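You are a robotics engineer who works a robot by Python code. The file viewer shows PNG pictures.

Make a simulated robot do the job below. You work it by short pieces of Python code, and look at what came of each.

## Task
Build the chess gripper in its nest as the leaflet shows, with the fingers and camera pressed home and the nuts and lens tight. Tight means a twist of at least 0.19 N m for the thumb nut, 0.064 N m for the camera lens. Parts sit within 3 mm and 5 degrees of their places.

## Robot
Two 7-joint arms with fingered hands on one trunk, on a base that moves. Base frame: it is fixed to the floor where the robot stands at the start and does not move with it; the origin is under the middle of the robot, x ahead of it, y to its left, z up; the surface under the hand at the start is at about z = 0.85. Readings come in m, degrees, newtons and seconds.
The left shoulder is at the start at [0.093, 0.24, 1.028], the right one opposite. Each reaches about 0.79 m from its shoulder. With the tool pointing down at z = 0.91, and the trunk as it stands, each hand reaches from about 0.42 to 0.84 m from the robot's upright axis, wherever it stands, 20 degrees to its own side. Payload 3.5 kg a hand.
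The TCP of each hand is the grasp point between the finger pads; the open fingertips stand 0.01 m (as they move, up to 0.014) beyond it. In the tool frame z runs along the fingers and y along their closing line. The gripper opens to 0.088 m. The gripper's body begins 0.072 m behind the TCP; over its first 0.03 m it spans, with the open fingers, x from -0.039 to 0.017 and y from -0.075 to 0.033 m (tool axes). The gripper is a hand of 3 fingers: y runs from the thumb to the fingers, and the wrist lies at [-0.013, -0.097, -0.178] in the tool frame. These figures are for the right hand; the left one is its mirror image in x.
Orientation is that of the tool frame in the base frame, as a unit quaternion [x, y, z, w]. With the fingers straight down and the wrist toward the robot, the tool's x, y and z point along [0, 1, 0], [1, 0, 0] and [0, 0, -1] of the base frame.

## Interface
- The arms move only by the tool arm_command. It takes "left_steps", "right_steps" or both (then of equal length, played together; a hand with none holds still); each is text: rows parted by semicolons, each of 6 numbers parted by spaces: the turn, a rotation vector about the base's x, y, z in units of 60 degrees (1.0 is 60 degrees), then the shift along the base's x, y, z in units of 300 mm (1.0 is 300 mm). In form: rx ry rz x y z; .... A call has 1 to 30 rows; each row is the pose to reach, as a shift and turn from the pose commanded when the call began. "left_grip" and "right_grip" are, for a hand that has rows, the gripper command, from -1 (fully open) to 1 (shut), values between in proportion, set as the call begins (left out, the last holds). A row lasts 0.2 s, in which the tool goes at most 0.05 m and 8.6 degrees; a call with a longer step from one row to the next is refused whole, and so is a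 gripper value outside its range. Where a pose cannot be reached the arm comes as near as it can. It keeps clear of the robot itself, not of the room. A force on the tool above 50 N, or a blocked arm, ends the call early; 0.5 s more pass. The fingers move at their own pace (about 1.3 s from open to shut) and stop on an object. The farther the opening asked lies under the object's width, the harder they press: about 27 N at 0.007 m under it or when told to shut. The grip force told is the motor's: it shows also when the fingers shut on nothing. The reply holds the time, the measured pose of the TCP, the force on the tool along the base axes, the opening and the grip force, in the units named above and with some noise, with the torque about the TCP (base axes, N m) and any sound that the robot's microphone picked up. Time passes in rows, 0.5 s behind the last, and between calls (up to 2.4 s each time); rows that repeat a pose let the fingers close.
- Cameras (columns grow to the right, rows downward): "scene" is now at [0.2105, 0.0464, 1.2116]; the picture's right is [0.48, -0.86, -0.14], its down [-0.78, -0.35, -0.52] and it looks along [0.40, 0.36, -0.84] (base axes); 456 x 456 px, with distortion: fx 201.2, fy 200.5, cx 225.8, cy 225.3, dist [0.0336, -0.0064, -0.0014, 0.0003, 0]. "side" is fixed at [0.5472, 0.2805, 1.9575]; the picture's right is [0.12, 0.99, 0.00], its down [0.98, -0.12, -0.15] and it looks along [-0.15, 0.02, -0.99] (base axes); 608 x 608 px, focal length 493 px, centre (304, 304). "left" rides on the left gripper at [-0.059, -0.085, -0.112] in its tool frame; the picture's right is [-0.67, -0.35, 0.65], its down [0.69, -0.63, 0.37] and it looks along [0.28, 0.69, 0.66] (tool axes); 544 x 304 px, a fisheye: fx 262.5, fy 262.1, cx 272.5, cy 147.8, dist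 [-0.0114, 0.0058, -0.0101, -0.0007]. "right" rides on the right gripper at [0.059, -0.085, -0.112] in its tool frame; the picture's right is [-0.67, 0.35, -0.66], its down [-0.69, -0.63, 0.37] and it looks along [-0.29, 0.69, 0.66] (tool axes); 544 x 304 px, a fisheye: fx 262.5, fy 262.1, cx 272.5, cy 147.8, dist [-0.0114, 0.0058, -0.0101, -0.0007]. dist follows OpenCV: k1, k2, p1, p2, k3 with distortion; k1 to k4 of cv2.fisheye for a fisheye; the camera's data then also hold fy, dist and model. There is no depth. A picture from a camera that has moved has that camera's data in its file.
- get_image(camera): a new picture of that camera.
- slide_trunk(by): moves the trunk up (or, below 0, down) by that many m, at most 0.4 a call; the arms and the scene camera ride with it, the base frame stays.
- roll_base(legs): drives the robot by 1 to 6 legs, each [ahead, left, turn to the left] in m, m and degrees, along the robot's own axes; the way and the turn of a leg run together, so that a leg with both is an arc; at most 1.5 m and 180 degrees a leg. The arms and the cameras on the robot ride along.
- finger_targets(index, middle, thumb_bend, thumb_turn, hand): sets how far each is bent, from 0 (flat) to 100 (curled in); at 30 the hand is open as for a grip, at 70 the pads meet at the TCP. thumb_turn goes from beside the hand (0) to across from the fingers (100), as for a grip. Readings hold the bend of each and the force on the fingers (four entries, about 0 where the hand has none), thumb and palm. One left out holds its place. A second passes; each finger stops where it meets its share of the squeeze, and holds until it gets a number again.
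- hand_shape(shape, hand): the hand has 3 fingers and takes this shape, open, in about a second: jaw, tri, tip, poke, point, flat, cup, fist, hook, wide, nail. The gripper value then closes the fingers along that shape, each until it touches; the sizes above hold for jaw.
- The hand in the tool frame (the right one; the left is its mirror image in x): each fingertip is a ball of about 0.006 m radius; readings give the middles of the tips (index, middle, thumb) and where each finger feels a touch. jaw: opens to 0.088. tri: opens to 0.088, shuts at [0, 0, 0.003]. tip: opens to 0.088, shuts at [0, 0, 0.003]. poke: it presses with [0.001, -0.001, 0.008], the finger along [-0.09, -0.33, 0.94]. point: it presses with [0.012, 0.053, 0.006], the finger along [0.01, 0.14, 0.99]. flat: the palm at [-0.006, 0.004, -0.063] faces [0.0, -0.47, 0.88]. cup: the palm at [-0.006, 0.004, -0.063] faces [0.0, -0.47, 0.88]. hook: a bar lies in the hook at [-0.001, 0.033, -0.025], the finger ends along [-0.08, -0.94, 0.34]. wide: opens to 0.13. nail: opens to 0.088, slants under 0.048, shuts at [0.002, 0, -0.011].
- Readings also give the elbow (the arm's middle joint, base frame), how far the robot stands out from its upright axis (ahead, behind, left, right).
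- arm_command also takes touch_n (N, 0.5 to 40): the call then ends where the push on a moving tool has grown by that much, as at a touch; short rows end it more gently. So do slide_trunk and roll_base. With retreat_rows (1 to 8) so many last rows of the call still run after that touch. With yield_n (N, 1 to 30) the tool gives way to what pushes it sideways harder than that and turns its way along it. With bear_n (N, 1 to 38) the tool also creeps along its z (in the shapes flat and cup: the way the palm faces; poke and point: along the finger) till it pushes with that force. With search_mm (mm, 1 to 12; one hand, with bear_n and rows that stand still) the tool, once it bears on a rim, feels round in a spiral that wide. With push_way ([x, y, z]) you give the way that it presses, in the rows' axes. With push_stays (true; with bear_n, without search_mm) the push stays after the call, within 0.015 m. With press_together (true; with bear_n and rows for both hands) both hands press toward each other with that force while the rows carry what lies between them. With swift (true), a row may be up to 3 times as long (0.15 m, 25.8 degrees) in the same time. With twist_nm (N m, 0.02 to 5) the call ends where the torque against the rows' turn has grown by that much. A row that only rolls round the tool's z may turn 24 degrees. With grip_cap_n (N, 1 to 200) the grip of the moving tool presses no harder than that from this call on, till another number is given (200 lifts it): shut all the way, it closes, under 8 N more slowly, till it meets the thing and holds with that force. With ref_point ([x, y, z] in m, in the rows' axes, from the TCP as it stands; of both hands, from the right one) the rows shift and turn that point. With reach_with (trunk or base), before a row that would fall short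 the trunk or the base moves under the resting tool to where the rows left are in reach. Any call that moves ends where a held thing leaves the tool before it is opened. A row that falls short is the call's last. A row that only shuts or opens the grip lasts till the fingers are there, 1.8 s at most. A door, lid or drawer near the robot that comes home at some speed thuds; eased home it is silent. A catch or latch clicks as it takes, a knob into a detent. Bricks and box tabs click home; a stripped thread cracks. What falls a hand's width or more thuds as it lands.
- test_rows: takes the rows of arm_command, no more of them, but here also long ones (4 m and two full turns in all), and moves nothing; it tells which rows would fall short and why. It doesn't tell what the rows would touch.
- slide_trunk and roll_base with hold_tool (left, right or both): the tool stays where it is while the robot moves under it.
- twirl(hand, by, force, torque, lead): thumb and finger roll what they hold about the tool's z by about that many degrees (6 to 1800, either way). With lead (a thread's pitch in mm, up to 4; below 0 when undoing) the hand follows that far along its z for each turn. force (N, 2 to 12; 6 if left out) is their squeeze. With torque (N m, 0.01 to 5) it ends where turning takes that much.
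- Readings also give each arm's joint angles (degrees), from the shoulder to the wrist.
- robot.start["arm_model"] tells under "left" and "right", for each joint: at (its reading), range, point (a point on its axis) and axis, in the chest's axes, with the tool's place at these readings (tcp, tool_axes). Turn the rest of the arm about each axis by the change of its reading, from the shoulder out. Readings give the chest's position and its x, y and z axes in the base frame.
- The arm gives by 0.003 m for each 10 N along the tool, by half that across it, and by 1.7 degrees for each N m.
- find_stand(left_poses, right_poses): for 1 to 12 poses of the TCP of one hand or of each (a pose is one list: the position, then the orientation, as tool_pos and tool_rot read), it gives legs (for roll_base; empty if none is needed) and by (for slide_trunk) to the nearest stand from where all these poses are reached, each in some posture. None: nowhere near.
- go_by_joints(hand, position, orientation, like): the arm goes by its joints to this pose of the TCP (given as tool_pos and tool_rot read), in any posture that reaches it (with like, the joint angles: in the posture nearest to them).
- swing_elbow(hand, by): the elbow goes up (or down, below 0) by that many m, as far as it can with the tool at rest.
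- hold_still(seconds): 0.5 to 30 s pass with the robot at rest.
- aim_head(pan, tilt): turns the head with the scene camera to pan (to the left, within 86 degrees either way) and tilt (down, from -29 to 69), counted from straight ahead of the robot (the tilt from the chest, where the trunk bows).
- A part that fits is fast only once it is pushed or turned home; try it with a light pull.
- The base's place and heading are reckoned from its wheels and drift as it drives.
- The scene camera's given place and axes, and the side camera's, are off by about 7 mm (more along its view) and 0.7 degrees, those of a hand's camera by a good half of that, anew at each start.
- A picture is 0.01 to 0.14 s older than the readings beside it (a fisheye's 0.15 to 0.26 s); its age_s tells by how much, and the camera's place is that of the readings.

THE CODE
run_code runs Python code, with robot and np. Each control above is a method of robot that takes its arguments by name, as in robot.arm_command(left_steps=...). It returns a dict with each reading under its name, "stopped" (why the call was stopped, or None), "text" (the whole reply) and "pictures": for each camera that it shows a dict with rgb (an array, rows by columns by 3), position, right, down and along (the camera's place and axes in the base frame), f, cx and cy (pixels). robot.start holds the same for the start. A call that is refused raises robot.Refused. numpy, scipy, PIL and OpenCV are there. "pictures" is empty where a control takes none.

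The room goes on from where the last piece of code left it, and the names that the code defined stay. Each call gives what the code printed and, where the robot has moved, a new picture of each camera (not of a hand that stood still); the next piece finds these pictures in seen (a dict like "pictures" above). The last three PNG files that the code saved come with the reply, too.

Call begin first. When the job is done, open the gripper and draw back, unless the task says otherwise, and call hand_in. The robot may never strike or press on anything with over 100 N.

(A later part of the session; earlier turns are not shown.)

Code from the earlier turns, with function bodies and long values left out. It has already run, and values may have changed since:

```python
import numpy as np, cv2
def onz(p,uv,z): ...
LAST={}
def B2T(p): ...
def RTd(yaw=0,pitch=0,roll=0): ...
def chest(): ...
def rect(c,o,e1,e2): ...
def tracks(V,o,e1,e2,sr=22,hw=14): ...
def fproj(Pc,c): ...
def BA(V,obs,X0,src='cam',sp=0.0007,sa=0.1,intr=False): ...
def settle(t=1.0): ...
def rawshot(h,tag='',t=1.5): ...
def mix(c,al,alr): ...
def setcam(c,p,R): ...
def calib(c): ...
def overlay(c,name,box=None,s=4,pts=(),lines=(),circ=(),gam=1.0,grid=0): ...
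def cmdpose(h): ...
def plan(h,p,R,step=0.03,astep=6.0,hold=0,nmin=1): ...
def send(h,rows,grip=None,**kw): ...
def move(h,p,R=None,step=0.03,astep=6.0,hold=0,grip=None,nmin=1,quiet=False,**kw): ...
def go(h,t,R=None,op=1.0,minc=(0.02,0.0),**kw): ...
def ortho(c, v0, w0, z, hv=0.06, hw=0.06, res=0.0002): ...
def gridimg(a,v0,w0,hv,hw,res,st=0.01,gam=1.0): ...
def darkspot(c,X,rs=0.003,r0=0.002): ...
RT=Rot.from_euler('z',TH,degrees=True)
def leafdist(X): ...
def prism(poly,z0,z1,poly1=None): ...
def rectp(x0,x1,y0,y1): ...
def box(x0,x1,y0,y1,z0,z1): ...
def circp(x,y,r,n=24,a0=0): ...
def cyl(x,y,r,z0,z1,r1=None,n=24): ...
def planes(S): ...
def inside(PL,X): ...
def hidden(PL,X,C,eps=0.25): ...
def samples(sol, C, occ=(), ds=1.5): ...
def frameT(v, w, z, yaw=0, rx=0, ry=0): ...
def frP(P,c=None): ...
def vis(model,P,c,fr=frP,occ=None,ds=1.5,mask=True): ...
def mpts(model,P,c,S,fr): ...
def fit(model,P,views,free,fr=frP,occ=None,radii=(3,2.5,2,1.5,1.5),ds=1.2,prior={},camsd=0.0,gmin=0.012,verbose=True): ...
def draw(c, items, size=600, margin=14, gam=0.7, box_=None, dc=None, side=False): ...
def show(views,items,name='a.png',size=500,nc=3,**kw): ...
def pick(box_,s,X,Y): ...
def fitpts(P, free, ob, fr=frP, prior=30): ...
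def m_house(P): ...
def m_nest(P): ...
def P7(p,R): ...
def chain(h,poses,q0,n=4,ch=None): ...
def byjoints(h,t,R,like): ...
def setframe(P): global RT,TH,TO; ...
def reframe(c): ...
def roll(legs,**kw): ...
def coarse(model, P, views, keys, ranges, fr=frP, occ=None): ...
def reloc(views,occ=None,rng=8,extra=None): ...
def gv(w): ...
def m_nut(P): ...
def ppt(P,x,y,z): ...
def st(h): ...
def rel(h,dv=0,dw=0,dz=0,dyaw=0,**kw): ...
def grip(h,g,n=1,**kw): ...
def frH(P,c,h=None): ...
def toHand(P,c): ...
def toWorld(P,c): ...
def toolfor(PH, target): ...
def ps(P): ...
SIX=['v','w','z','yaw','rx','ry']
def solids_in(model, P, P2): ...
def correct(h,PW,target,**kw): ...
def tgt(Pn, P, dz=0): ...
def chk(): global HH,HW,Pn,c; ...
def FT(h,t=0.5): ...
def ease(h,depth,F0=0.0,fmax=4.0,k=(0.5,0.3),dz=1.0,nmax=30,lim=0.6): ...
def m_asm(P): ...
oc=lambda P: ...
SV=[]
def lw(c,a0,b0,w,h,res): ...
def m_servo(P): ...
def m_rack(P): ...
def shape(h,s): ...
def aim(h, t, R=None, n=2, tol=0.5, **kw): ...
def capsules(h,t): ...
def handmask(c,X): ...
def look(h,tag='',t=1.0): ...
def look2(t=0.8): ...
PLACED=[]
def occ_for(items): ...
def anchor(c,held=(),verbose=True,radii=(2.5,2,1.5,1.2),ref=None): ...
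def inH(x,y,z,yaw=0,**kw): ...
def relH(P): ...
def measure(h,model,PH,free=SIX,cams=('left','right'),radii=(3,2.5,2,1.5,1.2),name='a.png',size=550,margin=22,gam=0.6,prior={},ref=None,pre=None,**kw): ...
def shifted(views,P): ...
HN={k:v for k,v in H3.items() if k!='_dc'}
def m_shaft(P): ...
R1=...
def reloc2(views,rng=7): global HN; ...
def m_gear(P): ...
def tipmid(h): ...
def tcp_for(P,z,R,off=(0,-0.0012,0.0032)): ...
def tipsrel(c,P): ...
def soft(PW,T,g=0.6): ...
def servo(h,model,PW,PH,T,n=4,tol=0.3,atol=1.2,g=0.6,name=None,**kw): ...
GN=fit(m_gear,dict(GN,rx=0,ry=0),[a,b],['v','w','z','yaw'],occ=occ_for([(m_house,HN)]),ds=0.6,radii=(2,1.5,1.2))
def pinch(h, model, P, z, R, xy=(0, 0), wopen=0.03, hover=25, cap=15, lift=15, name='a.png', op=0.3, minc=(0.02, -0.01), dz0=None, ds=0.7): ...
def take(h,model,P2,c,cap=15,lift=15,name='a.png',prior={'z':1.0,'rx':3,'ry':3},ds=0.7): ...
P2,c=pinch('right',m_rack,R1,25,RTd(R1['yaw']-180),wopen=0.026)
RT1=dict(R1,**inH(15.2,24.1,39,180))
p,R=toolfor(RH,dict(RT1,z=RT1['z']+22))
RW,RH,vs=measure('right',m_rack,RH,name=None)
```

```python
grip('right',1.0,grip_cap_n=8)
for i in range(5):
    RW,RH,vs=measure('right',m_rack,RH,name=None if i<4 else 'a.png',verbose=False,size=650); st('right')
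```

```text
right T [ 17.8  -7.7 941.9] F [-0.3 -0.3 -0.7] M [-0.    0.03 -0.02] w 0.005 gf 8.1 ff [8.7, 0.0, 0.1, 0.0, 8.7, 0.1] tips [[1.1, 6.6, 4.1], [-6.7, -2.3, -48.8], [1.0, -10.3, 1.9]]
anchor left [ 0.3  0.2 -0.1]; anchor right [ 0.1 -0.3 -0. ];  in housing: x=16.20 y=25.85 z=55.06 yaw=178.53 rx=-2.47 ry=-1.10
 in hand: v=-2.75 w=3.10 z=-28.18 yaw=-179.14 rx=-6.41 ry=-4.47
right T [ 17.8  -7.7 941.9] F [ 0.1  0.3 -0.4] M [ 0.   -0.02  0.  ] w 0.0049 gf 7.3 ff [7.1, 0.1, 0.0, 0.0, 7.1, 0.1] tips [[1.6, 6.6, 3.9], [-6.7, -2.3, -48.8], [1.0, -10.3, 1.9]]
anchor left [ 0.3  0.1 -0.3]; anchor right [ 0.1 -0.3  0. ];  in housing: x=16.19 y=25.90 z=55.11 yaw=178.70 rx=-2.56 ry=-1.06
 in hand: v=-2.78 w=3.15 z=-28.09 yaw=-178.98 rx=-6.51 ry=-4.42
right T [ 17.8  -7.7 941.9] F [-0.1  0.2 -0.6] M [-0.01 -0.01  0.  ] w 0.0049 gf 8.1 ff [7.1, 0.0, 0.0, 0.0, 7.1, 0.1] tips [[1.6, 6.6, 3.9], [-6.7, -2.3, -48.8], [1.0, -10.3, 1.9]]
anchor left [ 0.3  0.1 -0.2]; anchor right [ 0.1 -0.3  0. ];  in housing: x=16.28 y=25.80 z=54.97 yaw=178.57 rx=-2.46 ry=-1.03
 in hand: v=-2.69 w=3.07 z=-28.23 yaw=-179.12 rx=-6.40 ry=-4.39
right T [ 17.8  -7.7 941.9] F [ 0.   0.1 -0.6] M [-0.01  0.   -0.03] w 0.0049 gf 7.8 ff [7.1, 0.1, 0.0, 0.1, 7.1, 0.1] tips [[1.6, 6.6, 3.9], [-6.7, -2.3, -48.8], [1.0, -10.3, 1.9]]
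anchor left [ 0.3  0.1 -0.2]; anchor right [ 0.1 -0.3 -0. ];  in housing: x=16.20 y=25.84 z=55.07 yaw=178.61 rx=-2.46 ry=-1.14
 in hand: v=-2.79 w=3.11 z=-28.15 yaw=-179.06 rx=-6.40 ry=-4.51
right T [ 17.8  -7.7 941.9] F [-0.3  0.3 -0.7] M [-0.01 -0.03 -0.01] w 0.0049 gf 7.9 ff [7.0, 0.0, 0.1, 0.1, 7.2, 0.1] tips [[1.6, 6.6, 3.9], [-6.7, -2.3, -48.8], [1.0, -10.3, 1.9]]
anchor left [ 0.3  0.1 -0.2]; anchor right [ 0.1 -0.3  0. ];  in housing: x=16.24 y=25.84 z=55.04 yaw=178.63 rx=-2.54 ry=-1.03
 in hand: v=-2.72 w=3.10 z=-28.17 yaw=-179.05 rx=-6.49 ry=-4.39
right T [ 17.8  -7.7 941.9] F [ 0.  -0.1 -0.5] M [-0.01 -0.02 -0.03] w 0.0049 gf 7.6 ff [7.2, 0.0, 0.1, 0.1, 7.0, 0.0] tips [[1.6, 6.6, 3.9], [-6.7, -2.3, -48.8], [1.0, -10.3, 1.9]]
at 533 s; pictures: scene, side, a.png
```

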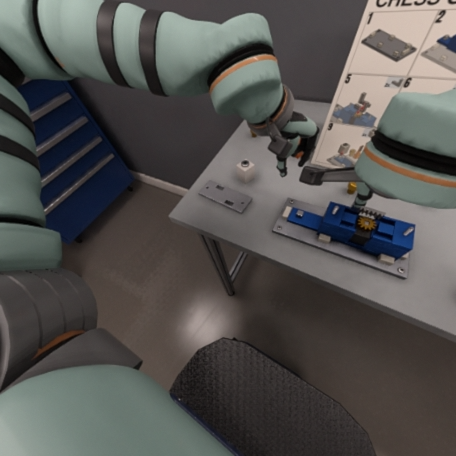

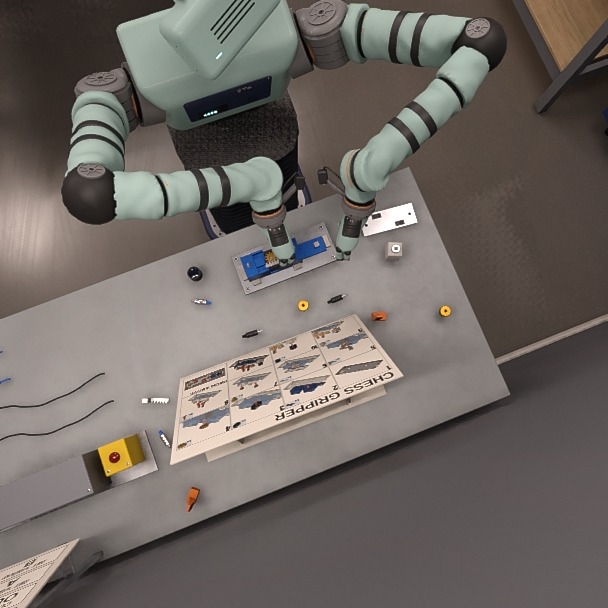

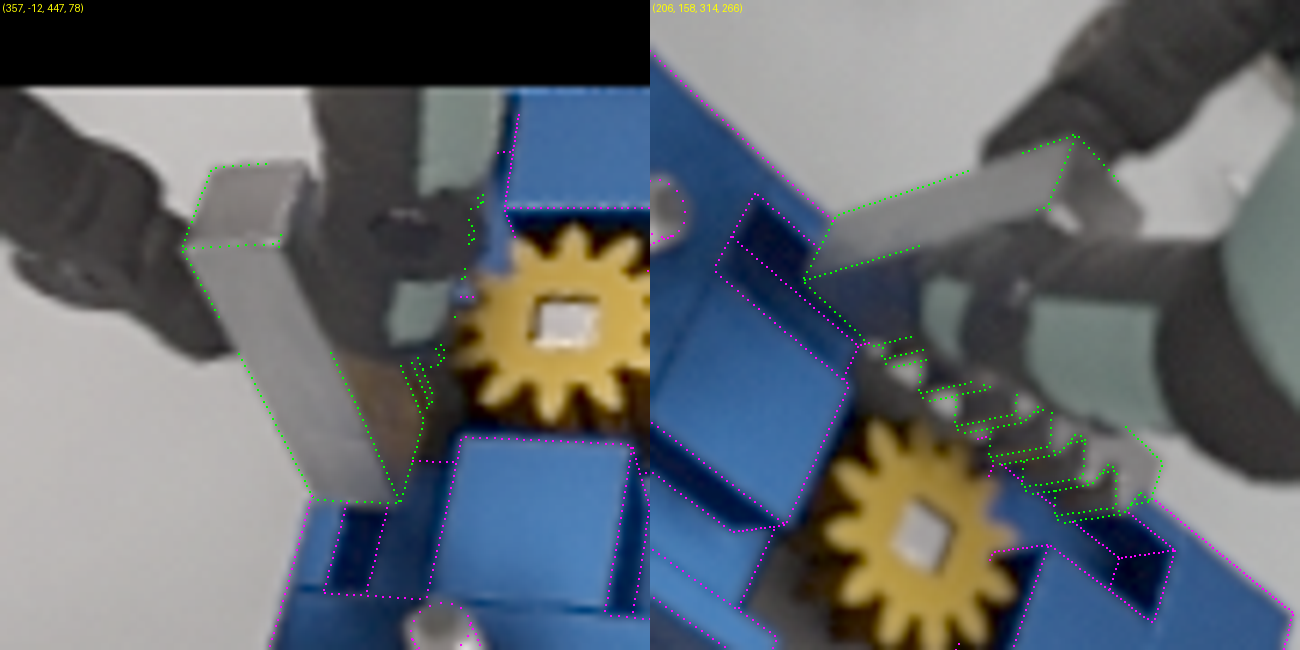

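```python
RW,RH,vs=servo('right',m_rack,RW,RH,dict(RT1,z=RT1['z']+13),n=4,atol=0.8,g=0.7); st('right')
```

```text
anchor left [ 0.2  0.2 -0.1]; anchor right [ 0.4 -0.8  0.2];  in housing: x=14.94 y=24.89 z=52.38 yaw=179.79 rx=-0.33 ry=-0.73
 in hand: v=-2.86 w=3.24 z=-28.14 yaw=-178.81 rx=-6.53 ry=-4.53
anchor left [ 0.3  0.2 -0.2]; anchor right [ 0.1 -1.1  0.6];  in housing: x=15.35 y=25.52 z=51.76 yaw=-179.87 rx=-0.83 ry=-0.59
 in hand: v=-3.08 w=3.40 z=-27.80 yaw=-178.44 rx=-6.90 ry=-4.85
anchor left [ 0.2  0.2 -0.2]; anchor right [ 0.7 -1.1 -0.3];  in housing: x=15.03 y=23.46 z=52.13 yaw=179.83 rx=-0.19 ry=0.39
 in hand: v=-2.96 w=3.37 z=-28.03 yaw=-178.76 rx=-6.86 ry=-4.66
anchor left [ 0.3 -0.   0.1]; anchor right [ 0.2 -1.1 -0. ];  in housing: x=15.57 y=24.16 z=51.68 yaw=179.99 rx=-0.02 ry=-0.26
 in hand: v=-3.08 w=3.45 z=-27.87 yaw=-178.55 rx=-7.05 ry=-4.79
right T [ 17.5  -8.8 938.2] F [-0.2 -0.1 -0.4] M [ 0.03  0.01 -0.03] w 0.0049 gf 7.9 ff [7.1, 0.1, 0.1, 0.0, 7.2, 0.1] tips [[1.6, 6.6, 3.9], [-6.7, -2.3, -48.8], [1.0, -10.3, 1.9]]
at 538 s; pictures: scene, right, side
```

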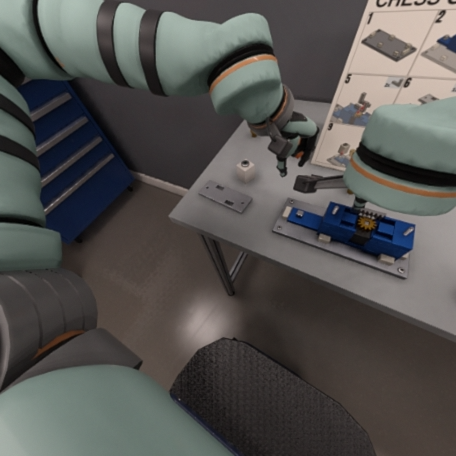

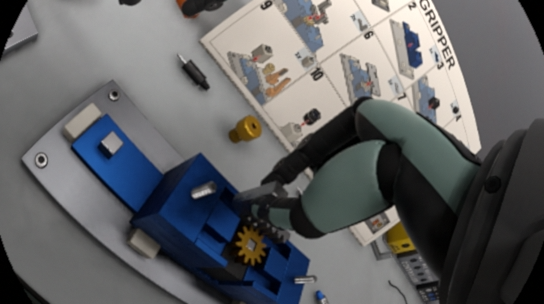

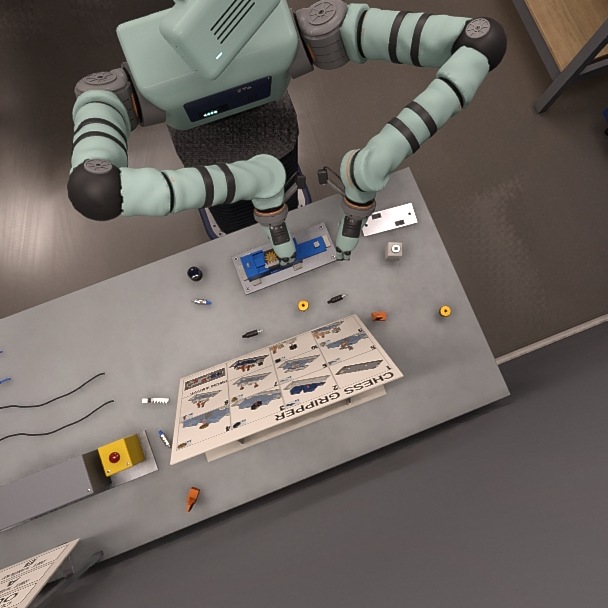

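```python
def stepdown(h,model,PW,PH,T,zend,F0,dz=1.2,fmax=1.0,nmax=8,g=0.5,amax=2.5,name='a.png',**kw):
    PH0=dict(PH)
    for i in range(nmax):
        d=np.clip([g*(T[k]-PW[k]) for k in('v','w')],-0.5,0.5); d=np.where(np.abs(d)<0.12,0,d)
        rel(h,dv=d[0],dw=d[1],dz=-dz)
        PW,PH,vs=measure(h,model,PH,name=None,verbose=False,**kw); F=RT.inv().apply(LAST[h+'_mean force']); print('   F',F.round(1))
        da=max(abs((PH[k]-PH0[k]+180)%360-180) for k in('yaw','rx','ry'))
        if PW['z']<zend or F[2]-F0>fmax or da>amax: break
    oc=occ_for([(m_house,HN)]+PLACED)
    if name: show(vs,[(model,PW,frP,oc)],name,size=600,margin=20,gam=0.6)
    return PW,PH,vs
RW,RH,vs=stepdown('right',m_rack,RW,RH,RT1,RT1['z']+6,-0.5,nmax=6)
```

```text
anchor left [ 0.5 -0.1 -0. ]; anchor right [0.2 0.3 0.1];  in housing: x=15.32 y=24.43 z=50.78 yaw=-179.94 rx=0.12 ry=-0.10
 in hand: v=-3.14 w=3.50 z=-27.80 yaw=-178.46 rx=-6.85 ry=-4.61
   F [-0.1  0.  -1. ]
anchor left [ 0.4 -0.   0.1]; anchor right [ 1.5 -0.9  0. ];  in housing: x=13.95 y=24.96 z=49.58 yaw=-179.44 rx=-0.09 ry=-1.82
 in hand: v=-4.03 w=3.80 z=-27.59 yaw=-177.78 rx=-7.22 ry=-6.20
   F [-0.  -0.  -0.7]
anchor left [ 0.4 -0.   0.1]; anchor right [ 0.4 -0.6 -0.3];  in housing: x=14.74 y=24.11 z=48.31 yaw=179.70 rx=-0.05 ry=-0.35
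 in hand: v=-3.33 w=3.71 z=-27.49 yaw=-178.82 rx=-7.07 ry=-4.89
   F [ 0.2  0.2 -0.9]
anchor left [ 0.4 -0.   0.1]; anchor right [ 0.2 -0.7  0.5];  in housing: x=15.17 y=23.99 z=46.55 yaw=179.83 rx=0.05 ry=-1.26
 in hand: v=-3.71 w=3.57 z=-27.61 yaw=-178.59 rx=-7.01 ry=-5.80
   F [-0.4  0.1 -0.6]
anchor left [0.4 0.  0.1]; anchor right [ 1.4 -0.6  0.3];  in housing: x=15.48 y=23.85 z=45.84 yaw=179.37 rx=0.61 ry=-0.97
 in hand: v=-3.49 w=3.20 z=-27.79 yaw=-179.10 rx=-6.35 ry=-5.60
   F [-0.5  0.1 -0.4]
anchor left [ 0.3 -0.   0.2]; anchor right [ 0.2 -0.4  0.6];  in housing: x=15.44 y=24.37 z=45.00 yaw=179.72 rx=0.41 ry=-0.29
 in hand: v=-3.25 w=3.43 z=-27.62 yaw=-178.71 rx=-6.66 ry=-4.84
   F [-0.1  0.2 -0.6]
at 546 s; pictures: scene, right, side, a.png
```

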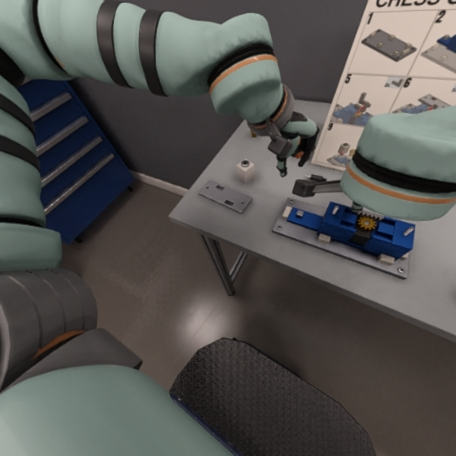

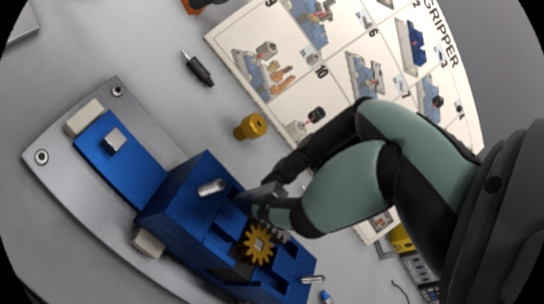

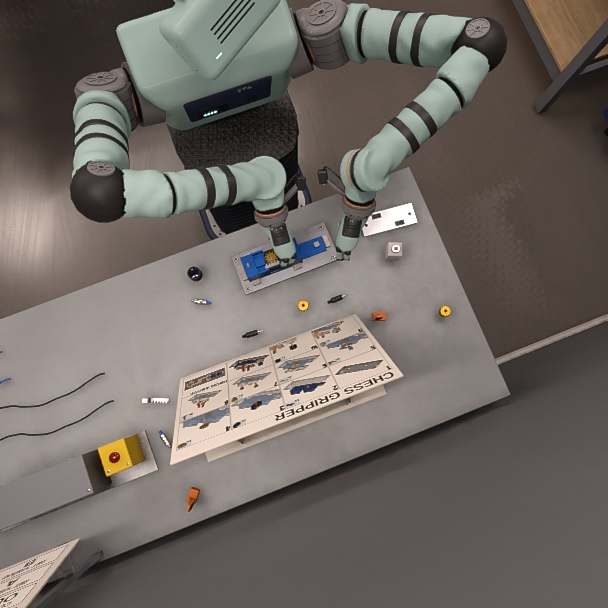

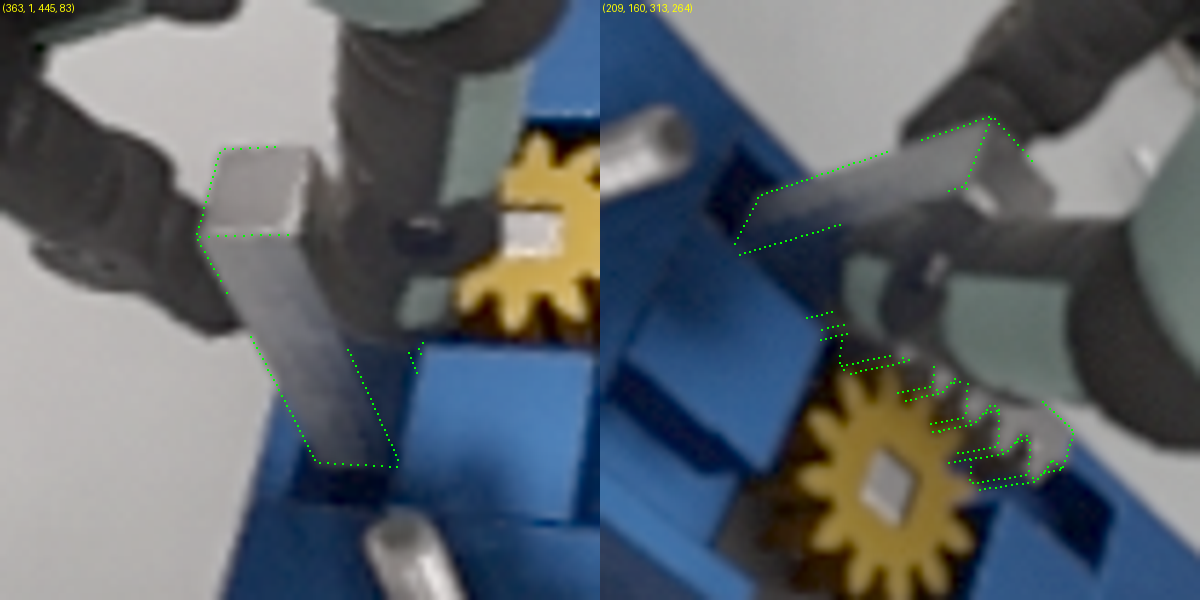

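```python
RW,RH,vs=stepdown('right',m_rack,RW,RH,RT1,RT1['z']-1.0,-0.55,nmax=7,fmax=1.0)
```

```text
anchor left [ 0.4 -0.   0.1]; anchor right [ 1.2 -1.1  0.2];  in housing: x=15.18 y=24.46 z=43.28 yaw=179.60 rx=-0.25 ry=0.38
 in hand: v=-2.89 w=3.69 z=-27.72 yaw=-178.96 rx=-7.24 ry=-4.17
   F [-0.1  0.2 -0.5]
anchor left [ 0.3 -0.   0.1]; anchor right [ 0.5 -0.3 -0. ];  in housing: x=15.61 y=24.09 z=42.59 yaw=179.63 rx=-0.63 ry=0.01
 in hand: v=-3.18 w=3.88 z=-27.60 yaw=-178.91 rx=-7.63 ry=-4.59
   F [-0.2 -0.2 -0.5]
anchor left [ 0.4 -0.   0.1]; anchor right [ 0.6 -0.2  1. ];  in housing: x=14.86 y=24.05 z=41.30 yaw=179.43 rx=-0.42 ry=0.18
 in hand: v=-3.23 w=3.97 z=-27.22 yaw=-179.06 rx=-7.40 ry=-4.45
   F [-0.3 -0.  -0.3]
anchor left [ 0.3 -0.   0.1]; anchor right [ 0.2 -0.3  0.7];  in housing: x=15.57 y=24.33 z=40.08 yaw=177.94 rx=0.03 ry=2.25
 in hand: v=-2.82 w=3.74 z=-27.48 yaw=179.17 rx=-6.81 ry=-2.54
   F [ 0.1  0.  -0.5]
anchor left [0.5 0.1 0.1]; anchor right [ 0.  -0.9  0.8];  in housing: x=15.75 y=23.50 z=39.61 yaw=177.63 rx=0.85 ry=2.31
 in hand: v=-2.71 w=3.29 z=-27.44 yaw=178.80 rx=-5.99 ry=-2.44
   F [-0.1  0.9  0.2]
anchor left [ 0.3 -0.   0.2]; anchor right [ 0.4 -0.5  0. ];  in housing: x=15.82 y=23.27 z=39.40 yaw=177.73 rx=0.87 ry=1.83
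 in hand: v=-2.16 w=2.58 z=-27.08 yaw=178.92 rx=-5.89 ry=-2.98
   F [0.7 0.5 2.4]
at 554 s; pictures: scene, right, side, a.png
```

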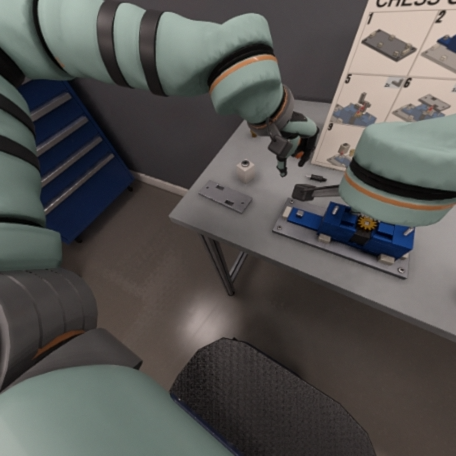

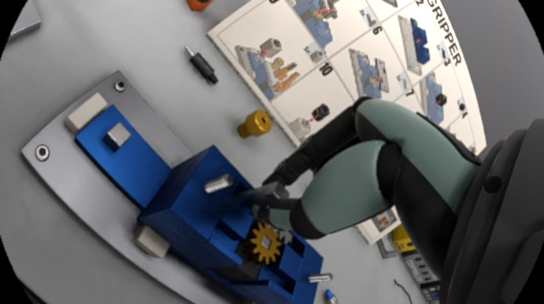

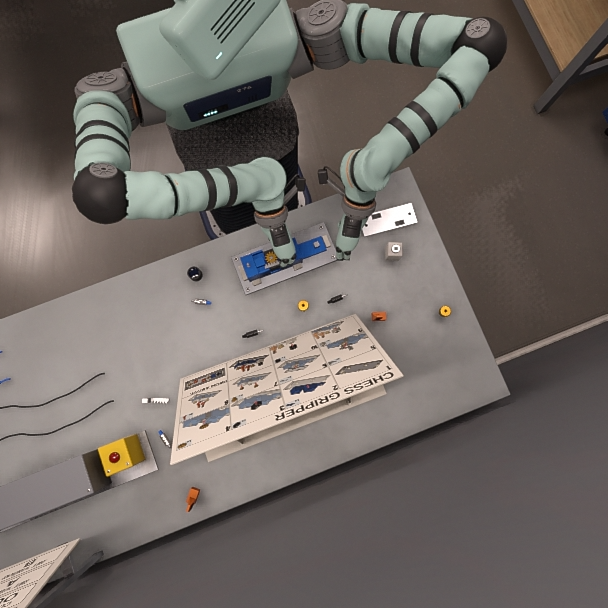

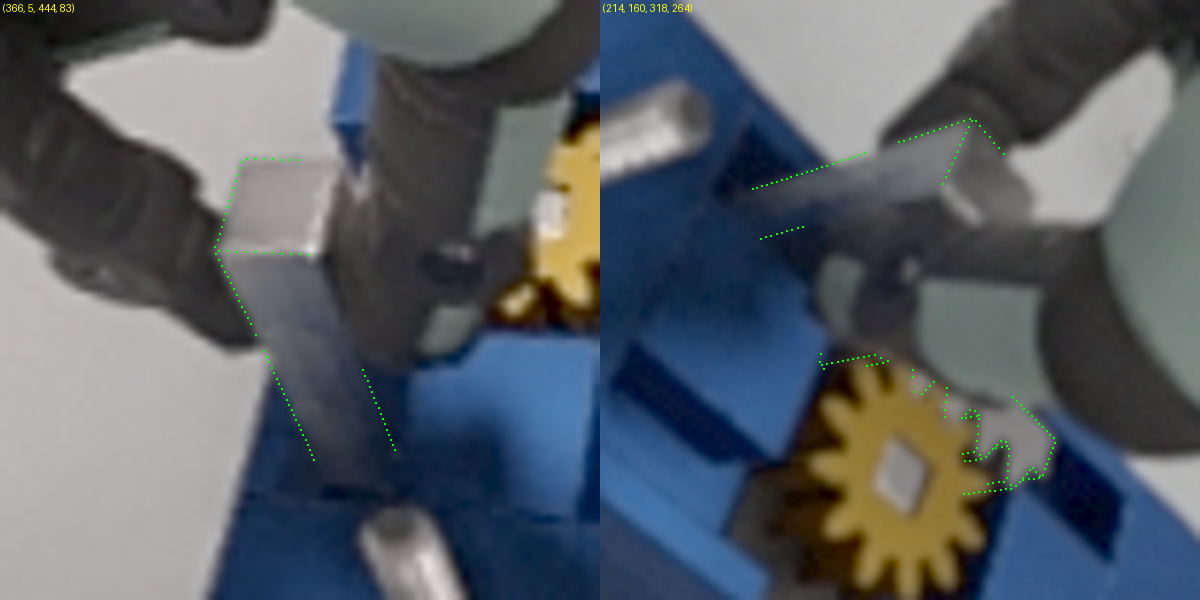

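```python
rel('right',dz=0.6); grip('right',gv(0.024))
rel('right',dz=35,step=0.004,touch_n=3,quiet=False)
go('right',(0.07,-0.10,0.965),RTd(0),op=0.3); b=anchor(look('right')); a=anchor(look('left',t=0))
oc=occ_for([(m_house,HN)]+PLACED)
RN1=fit(m_rack,dict(RW,rx=0,ry=0),[a,b],SIX,occ=oc,ds=0.6,radii=(2,1.5,1.2)); print(relH(RN1)); RN1.pop('_dc')
G=fit(m_gear,GN,[a,b],['v','w','z','yaw'],occ=occ_for([(m_house,HN),(m_rack,RN1)]),ds=0.6,radii=(2,1.5,1.2)); print(relH(G)); G.pop('_dc'); GN.update(G)
PLACED.append((m_rack,RN1))
show([a,b],[(m_rack,RN1,frP,oc),(m_gear,GN,frP,occ_for([(m_house,HN),(m_rack,RN1)]))],size=500,margin=22,side=True)
t=B2T(onz(SV[2],pick((170,120),8,530,395),0.884))*1000; print(t)
```

```text
right T [ 16.4  -8.3 924.8] F [-0.2 -0.  -0.4] M [ 0.01 -0.03  0.01] w 0.0258 gf 0.1 ff [0.0, 0.0, 0.0, 0.0, 0.0, 0.0] tips [[0.1, 17.4, 3.7], [-7.5, -3.1, -39.8], [0.4, -19.0, 2.2]]
right T [ 0.0154 -0.009   0.9594] err mm [-1.1  0.7 -0.8] ang 0.2 F [0.7 0.1 0.7] w 0.0258 stop: None
anchor right [-0.1 -0.3 -0.1]; anchor left [ 0.2 -0.2 -0.3]; fit n 1105 med px 0.29 inl 0.82 v=15.94(0.10) w=-8.78(0.05) z=897.28(0.10) yaw=178.54(0.16) rx=0.41(0.15) ry=0.69(0.23)
x=15.55 y=23.19 z=39.01 yaw=178.89 rx=0.41 ry=0.69
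fit n 1273 med px 0.35 inl 0.72 v=0.22(0.04) w=-31.66(0.04) z=897.45(0.10) yaw=-2.21(0.18)
x=-0.03 y=0.21 z=39.18 yaw=-1.86 rx=0.00 ry=0.00
[ 192.3729 -396.8866  884.    ]
at 561 s; pictures: scene, right, side, a.png
```

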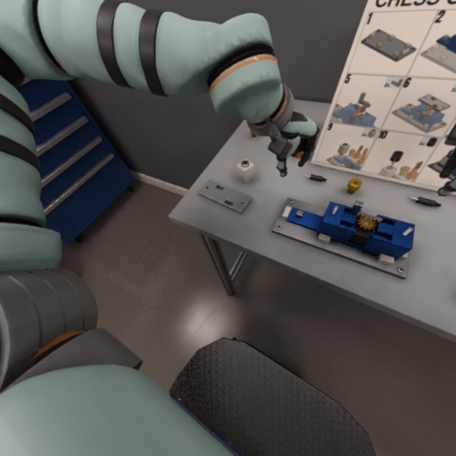

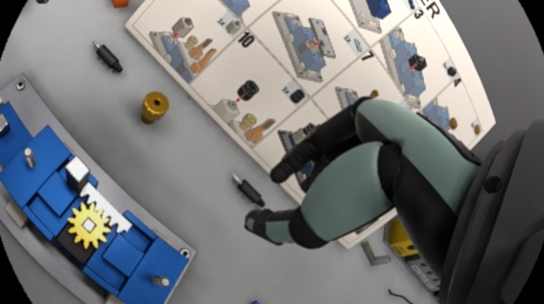

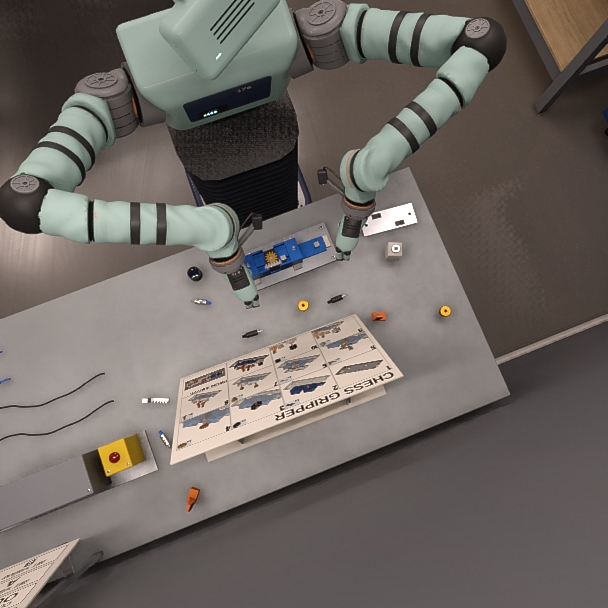

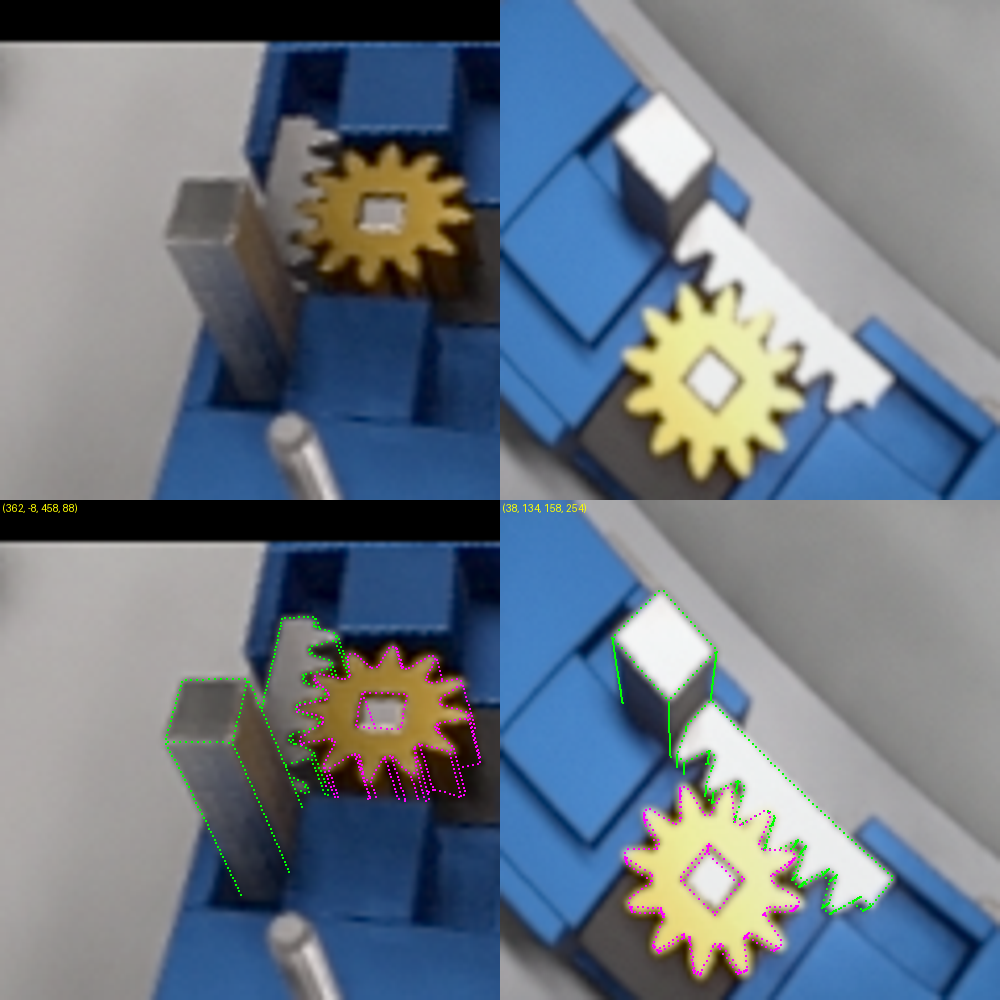

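```python
go('right',(0.10,-0.30,0.97),RTd(-10),op=0.3)
go('right',(0.18,-0.43,0.935),RTd(-15),op=0.3); b=look('right')
R2=dict(R1,v=192.4,w=-396.9,yaw=-17)
vs=[reframe(SV[2]),b]
R2=coarse(m_rack,R2,vs,['v','w','yaw'],[np.arange(-4,4.1,1)]*2+[np.arange(-12,12.1,2)])
R2=fit(m_rack,R2,vs,['v','w','yaw'],camsd=0.6,ds=0.7,radii=(2.5,2,1.5,1.2)); show(vs,[(m_rack,R2)],'b.png',size=400); R2.pop('_dc')
```

```text
fit n 778 med px 0.19 inl 0.88 v=192.22(0.45) w=-396.84(0.44) yaw=-23.46(0.16)
 cam shifts [[0.3, -0.4, 0.6], [-0.3, 0.4, -0.3]]
at 566 s; pictures: scene, right, side, b.png
```

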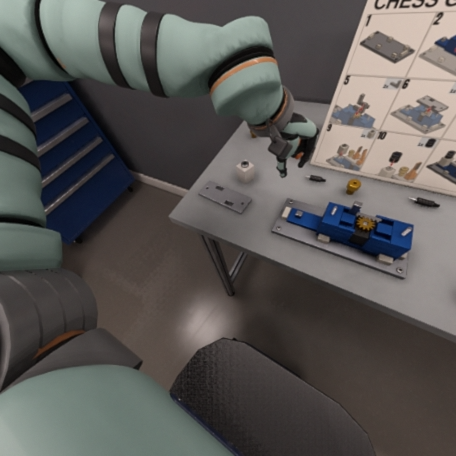

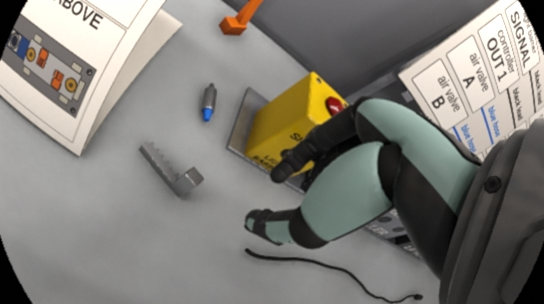

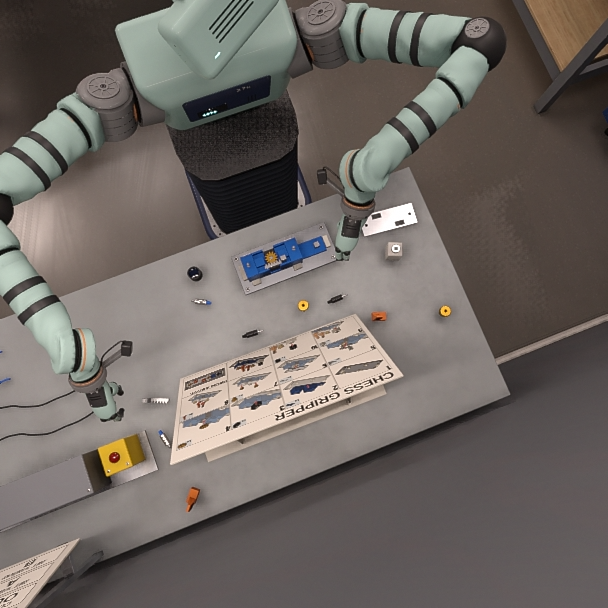

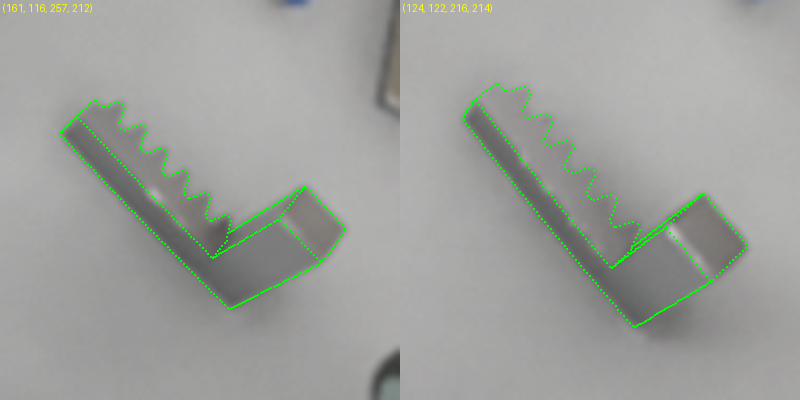

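```python
P2,c=pinch('right',m_rack,R2,25,RTd(R2['yaw']),wopen=0.026,name=None)
RH=take('right',m_rack,P2,c,cap=8,name='b.png')
RT2=dict(R1,**inH(-15.3,-23.4,39,0))
rel('right',dz=80,step=0.012)
p,R=toolfor(RH,dict(RT2,z=RT2['z']+55)); go('right',(0.08,-0.28,0.985),R,op=0.2,step=0.02); go('right',B2T(p),R,op=0.2,step=0.02)
p,R=toolfor(RH,dict(RT2,z=RT2['z']+22)); go('right',B2T(p),R,op=0.2,step=0.008)
go('left',(0.03,0.09,0.955),RTd(-35),op=0.3)
RW,RH,vs=measure('right',m_rack,RH,pre=2,size=650); st('right')
```

```text
fit n 436 med px 0.15 inl 0.89 v=192.42(0.06) w=-397.62(0.06) yaw=-23.28(0.16)
fit n 366 med px 0.27 inl 0.85 v=192.41(0.16) w=-397.96(0.15) z=849.95(0.26) yaw=-23.45(0.20)
tips off [-0.1 -0.2  0.4] [[19.5, 0.1, 24.3], [-19.7, 0.4, 24.8]]
right T [ 193.1 -397.9  876.5] F [0.  0.4 0.3] M [-0.03 -0.    0.  ] w 0.0076 gf 8.3 ff [7.1, 0.1, 0.1, 0.0, 7.1, 0.0] tips [[1.2, 8.8, 3.0], [-6.8, -3.2, -47.5], [0.0, -8.6, 2.5]]
right T [ 193.6 -396.3  893.1] F [-0.1  0.2 -0.3] M [0.   0.01 0.  ] w 0.0058 gf 8.2 ff [6.8, 0.0, 0.1, 0.0, 6.8, 0.1] tips [[1.2, 8.8, 3.0], [-6.8, -1.7, -50.2], [0.0, -8.6, 2.5]]
fit n 355 med px 0.21 inl 0.87 v=-1.13(0.26) w=-1.05(0.12) z=-27.46(0.42) yaw=1.23(0.34) rx=-2.08(0.39) ry=5.30(0.43)
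world v=192.11 w=-397.21 z=865.16 yaw=-22.39 rx=-2.16 ry=5.40 [[7.7, 1.1, 25.3], [-9.7, 0.3, 24.2]]
anchor left [ 0.6 -0.6  0.2]; anchor right [ 0.3  0.2 -0. ]; fit n 585 med px 0.19 inl 0.89 v=-16.22(0.10) w=-54.91(0.09) z=918.58(0.17) yaw=-0.74(0.19) rx=-2.99(0.30) ry=-0.31(0.33)
 in housing: x=-16.33 y=-23.14 z=60.31 yaw=-0.39 rx=-2.99 ry=-0.31
 in hand: v=-1.23 w=-1.58 z=-27.73 yaw=0.94 rx=-5.23 ry=4.81
right T [-17.6 -53.3 946.8] F [-0.1  0.1 -0.8] M [-0.01 -0.02  0.02] w 0.0051 gf 8.0 ff [6.8, 0.0, 0.0, 0.0, 7.0, 0.0] tips [[1.2, 8.8, 3.0], [-6.8, -1.7, -50.2], [1.0, -9.4, 3.4]]
at 586 s; pictures: scene, right, left, side, b.png, a.png
```

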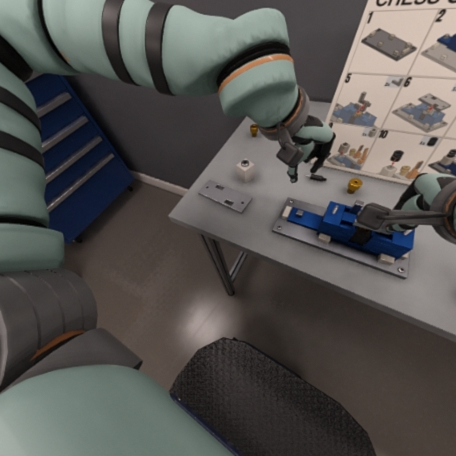

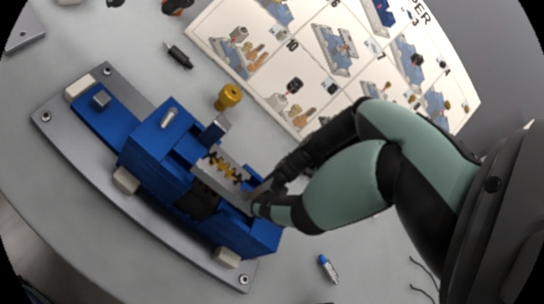

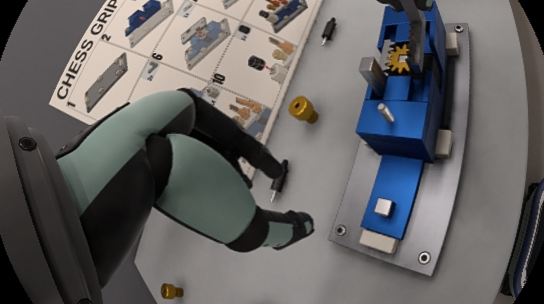

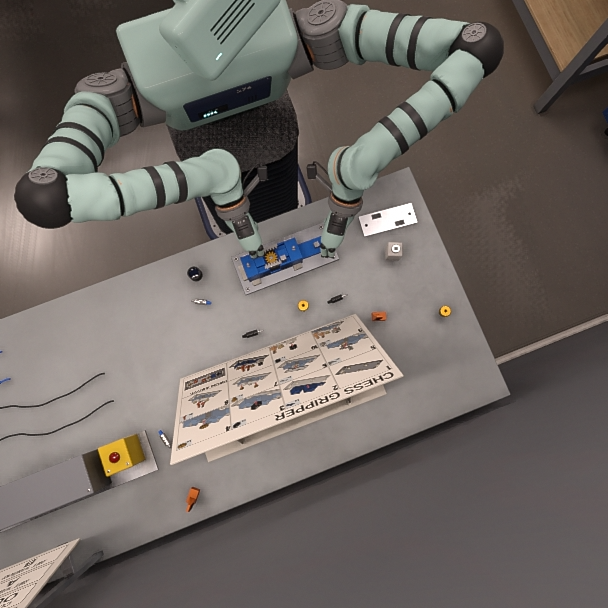

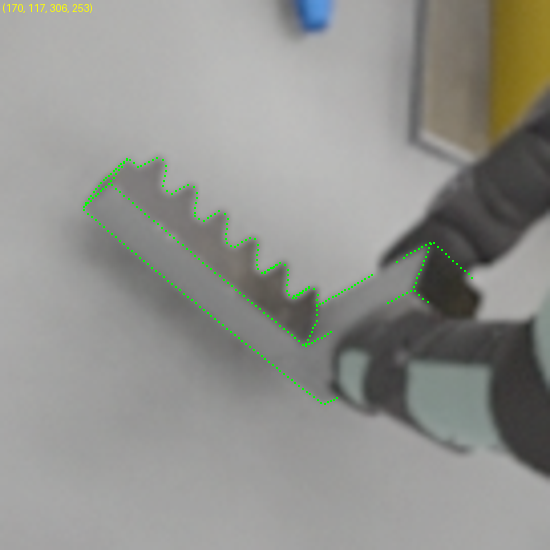

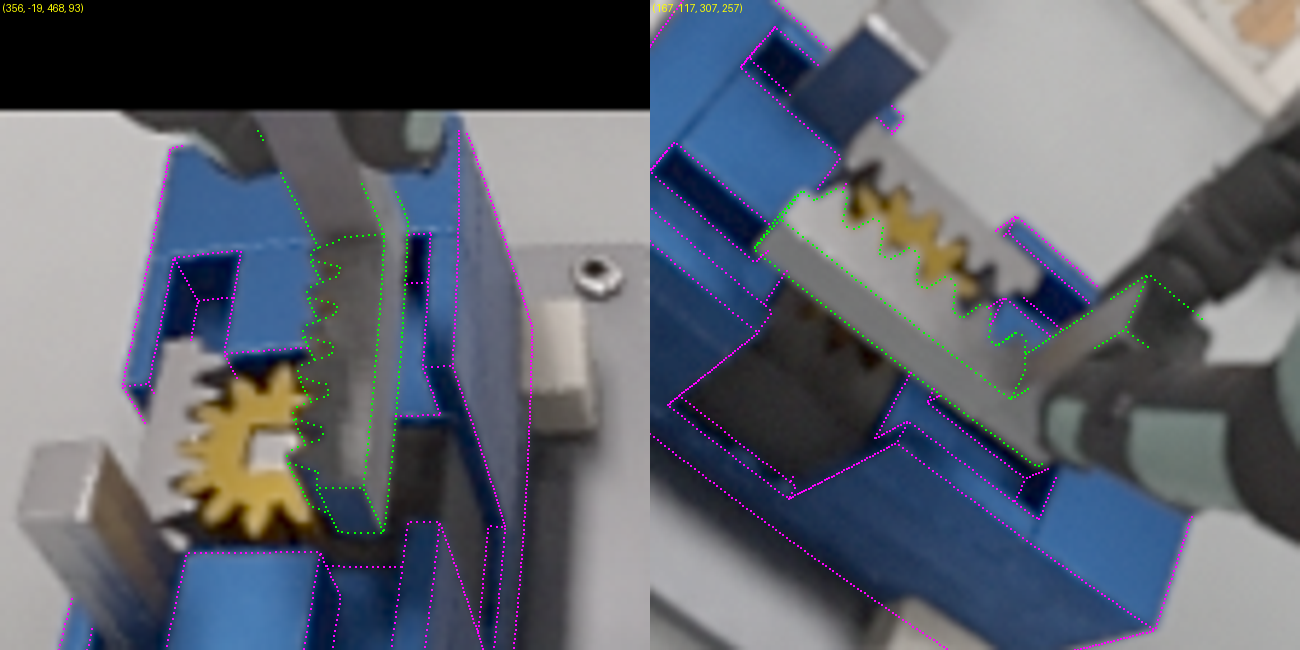

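```python
RW,RH,vs=servo('right',m_rack,RW,RH,dict(RT2,z=RT2['z']+13),n=5,atol=0.8,g=0.6,tol=0.35); st('right')
```

```text
anchor left [ 0.6 -0.8  0.1]; anchor right [ 0.5  0.2 -0.4];  in housing: x=-15.12 y=-23.89 z=52.51 yaw=-0.25 rx=-2.21 ry=-1.72
 in hand: v=-0.95 w=-1.66 z=-27.56 yaw=1.20 rx=-5.69 ry=3.38
anchor left [ 0.6 -0.9  0.2]; anchor right [0.4 0.2 0.1];  in housing: x=-14.91 y=-23.29 z=51.33 yaw=-1.57 rx=-0.63 ry=-0.90
 in hand: v=-1.08 w=-1.28 z=-27.65 yaw=-0.47 rx=-5.76 ry=3.06
anchor left [ 0.5 -0.8  0.2]; anchor right [ 0.8  0.5 -0.1];  in housing: x=-15.14 y=-22.90 z=51.87 yaw=-0.56 rx=0.23 ry=0.03
 in hand: v=-0.97 w=-1.32 z=-27.56 yaw=-0.32 rx=-5.77 ry=3.49
anchor left [ 0.6 -0.8  0.2]; anchor right [ 0.5 -0.7  1. ];  in housing: x=-15.22 y=-23.58 z=52.36 yaw=-0.25 rx=0.06 ry=-0.19
 in hand: v=-0.97 w=-1.28 z=-27.72 yaw=-0.37 rx=-5.57 ry=3.32
right T [-16.  -56.8 938.2] F [-0.3  0.  -0.5] M [-0.03 -0.02  0.02] w 0.005 gf 8.1 ff [6.7, 0.0, 0.1, 0.1, 6.8, 0.0] tips [[1.2, 8.8, 3.0], [-6.8, -1.7, -50.2], [1.3, -8.5, 3.3]]
at 592 s; pictures: scene, right, side
```

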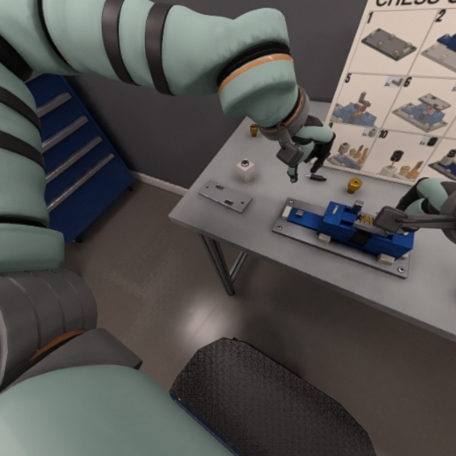

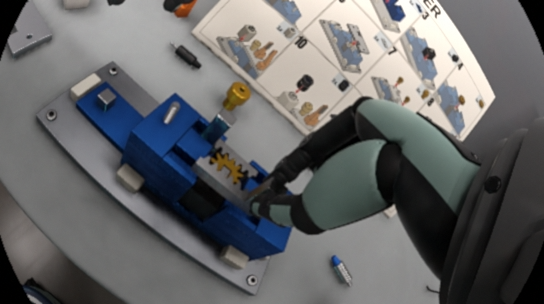

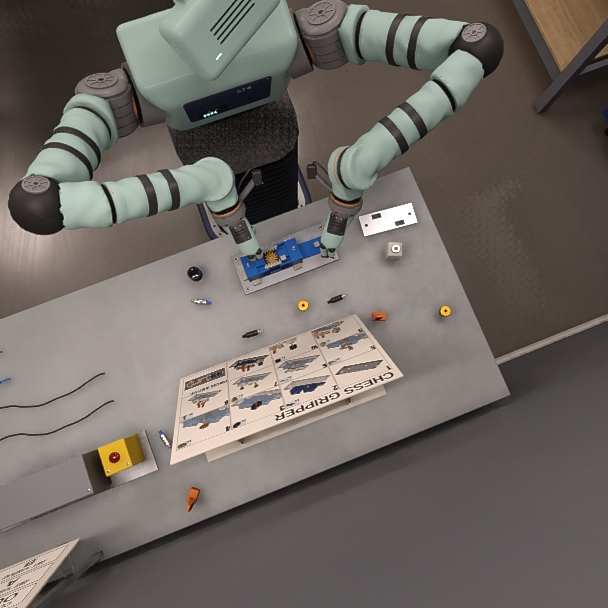

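```python
RW,RH,vs=stepdown('right',m_rack,RW,RH,RT2,RT2['z']-1.0,-0.55,nmax=14,fmax=1.0)
```

```text
anchor left [ 0.6 -0.9  0.1]; anchor right [ 0.4 -0.4 -0.8];  in housing: x=-14.97 y=-23.72 z=51.16 yaw=-0.16 rx=-0.19 ry=-0.45
 in hand: v=-1.10 w=-1.25 z=-27.29 yaw=-0.34 rx=-5.79 ry=3.06
   F [-0.  -0.1 -0.7]
anchor left [ 0.5 -0.9  0.2]; anchor right [ 0.4 -0.2  0.5];  in housing: x=-15.04 y=-23.09 z=50.26 yaw=-0.16 rx=-0.07 ry=-0.68
 in hand: v=-0.85 w=-1.34 z=-27.70 yaw=-0.29 rx=-5.69 ry=2.85
   F [ 0.4 -0.2 -0.6]
anchor left [ 0.6 -0.9  0.1]; anchor right [ 1.  -0.2  0. ];  in housing: x=-15.16 y=-22.92 z=48.35 yaw=-0.25 rx=1.18 ry=-0.02
 in hand: v=-1.14 w=-1.06 z=-28.05 yaw=-0.40 rx=-4.37 ry=3.48
   F [-0.  -0.1 -0.4]
anchor left [ 0.5 -0.8  0.2]; anchor right [-0.3  0.3 -0.1];  in housing: x=-15.24 y=-24.21 z=47.64 yaw=0.89 rx=-0.38 ry=-0.49
 in hand: v=-1.02 w=-1.80 z=-27.75 yaw=0.78 rx=-5.90 ry=3.09
   F [-0.3  0.3 -0.3]
anchor left [ 0.5 -0.8  0.2]; anchor right [ 0.5 -0.7 -0.2];  in housing: x=-15.13 y=-23.37 z=46.14 yaw=0.93 rx=-0.22 ry=-1.31
 in hand: v=-0.79 w=-1.68 z=-27.56 yaw=0.83 rx=-5.80 ry=2.29
   F [ 0.3 -0.3 -0.5]
anchor left [ 0.5 -0.8  0.2]; anchor right [ 0.5 -0.8  0.1];  in housing: x=-15.02 y=-23.31 z=45.46 yaw=0.01 rx=-0.24 ry=-0.87
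 in hand: v=-0.82 w=-1.49 z=-27.73 yaw=-0.05 rx=-5.89 ry=2.65
   F [ 0.2  0.1 -0.5]
anchor left [ 0.5 -0.8  0.2]; anchor right [ 0.8 -0.2  0.4];  in housing: x=-15.29 y=-23.43 z=43.85 yaw=-0.11 rx=-0.40 ry=-1.28
 in hand: v=-0.52 w=-1.62 z=-27.91 yaw=-0.11 rx=-5.97 ry=2.31
   F [ 0.3 -0.3 -0.7]
anchor left [ 0.5 -0.9  0.2]; anchor right [ 0.5 -0.2  0.5];  in housing: x=-15.06 y=-23.55 z=42.31 yaw=-0.09 rx=-0.48 ry=-1.33
 in hand: v=-0.68 w=-1.58 z=-27.73 yaw=-0.14 rx=-6.05 ry=2.24
   F [ 0.  -0.2 -0.4]
anchor left [ 0.5 -0.9  0.2]; anchor right [ 0.1 -0.6 -0.1];  in housing: x=-15.16 y=-23.31 z=41.44 yaw=-0.33 rx=-0.66 ry=-1.36
 in hand: v=-0.73 w=-1.57 z=-27.76 yaw=-0.36 rx=-6.23 ry=2.18
   F [ 0.1 -0.  -0.5]
anchor left [ 0.5 -0.8  0.2]; anchor right [-0.1  0.6  0.2];  in housing: x=-15.02 y=-23.48 z=39.76 yaw=-0.11 rx=-0.56 ry=-1.13
 in hand: v=-0.84 w=-1.57 z=-27.72 yaw=-0.21 rx=-6.14 ry=2.44
   F [-0.1 -0.2 -0.5]
anchor left [ 0.5 -0.8  0.2]; anchor right [ 0.6 -0.7  0.7];  in housing: x=-15.41 y=-23.45 z=39.01 yaw=0.17 rx=0.41 ry=-1.59
 in hand: v=-0.28 w=-1.68 z=-27.88 yaw=0.20 rx=-5.19 ry=1.98
   F [ 0.6 -0.6  0.6]
at 607 s; pictures: scene, right, side, a.png
```

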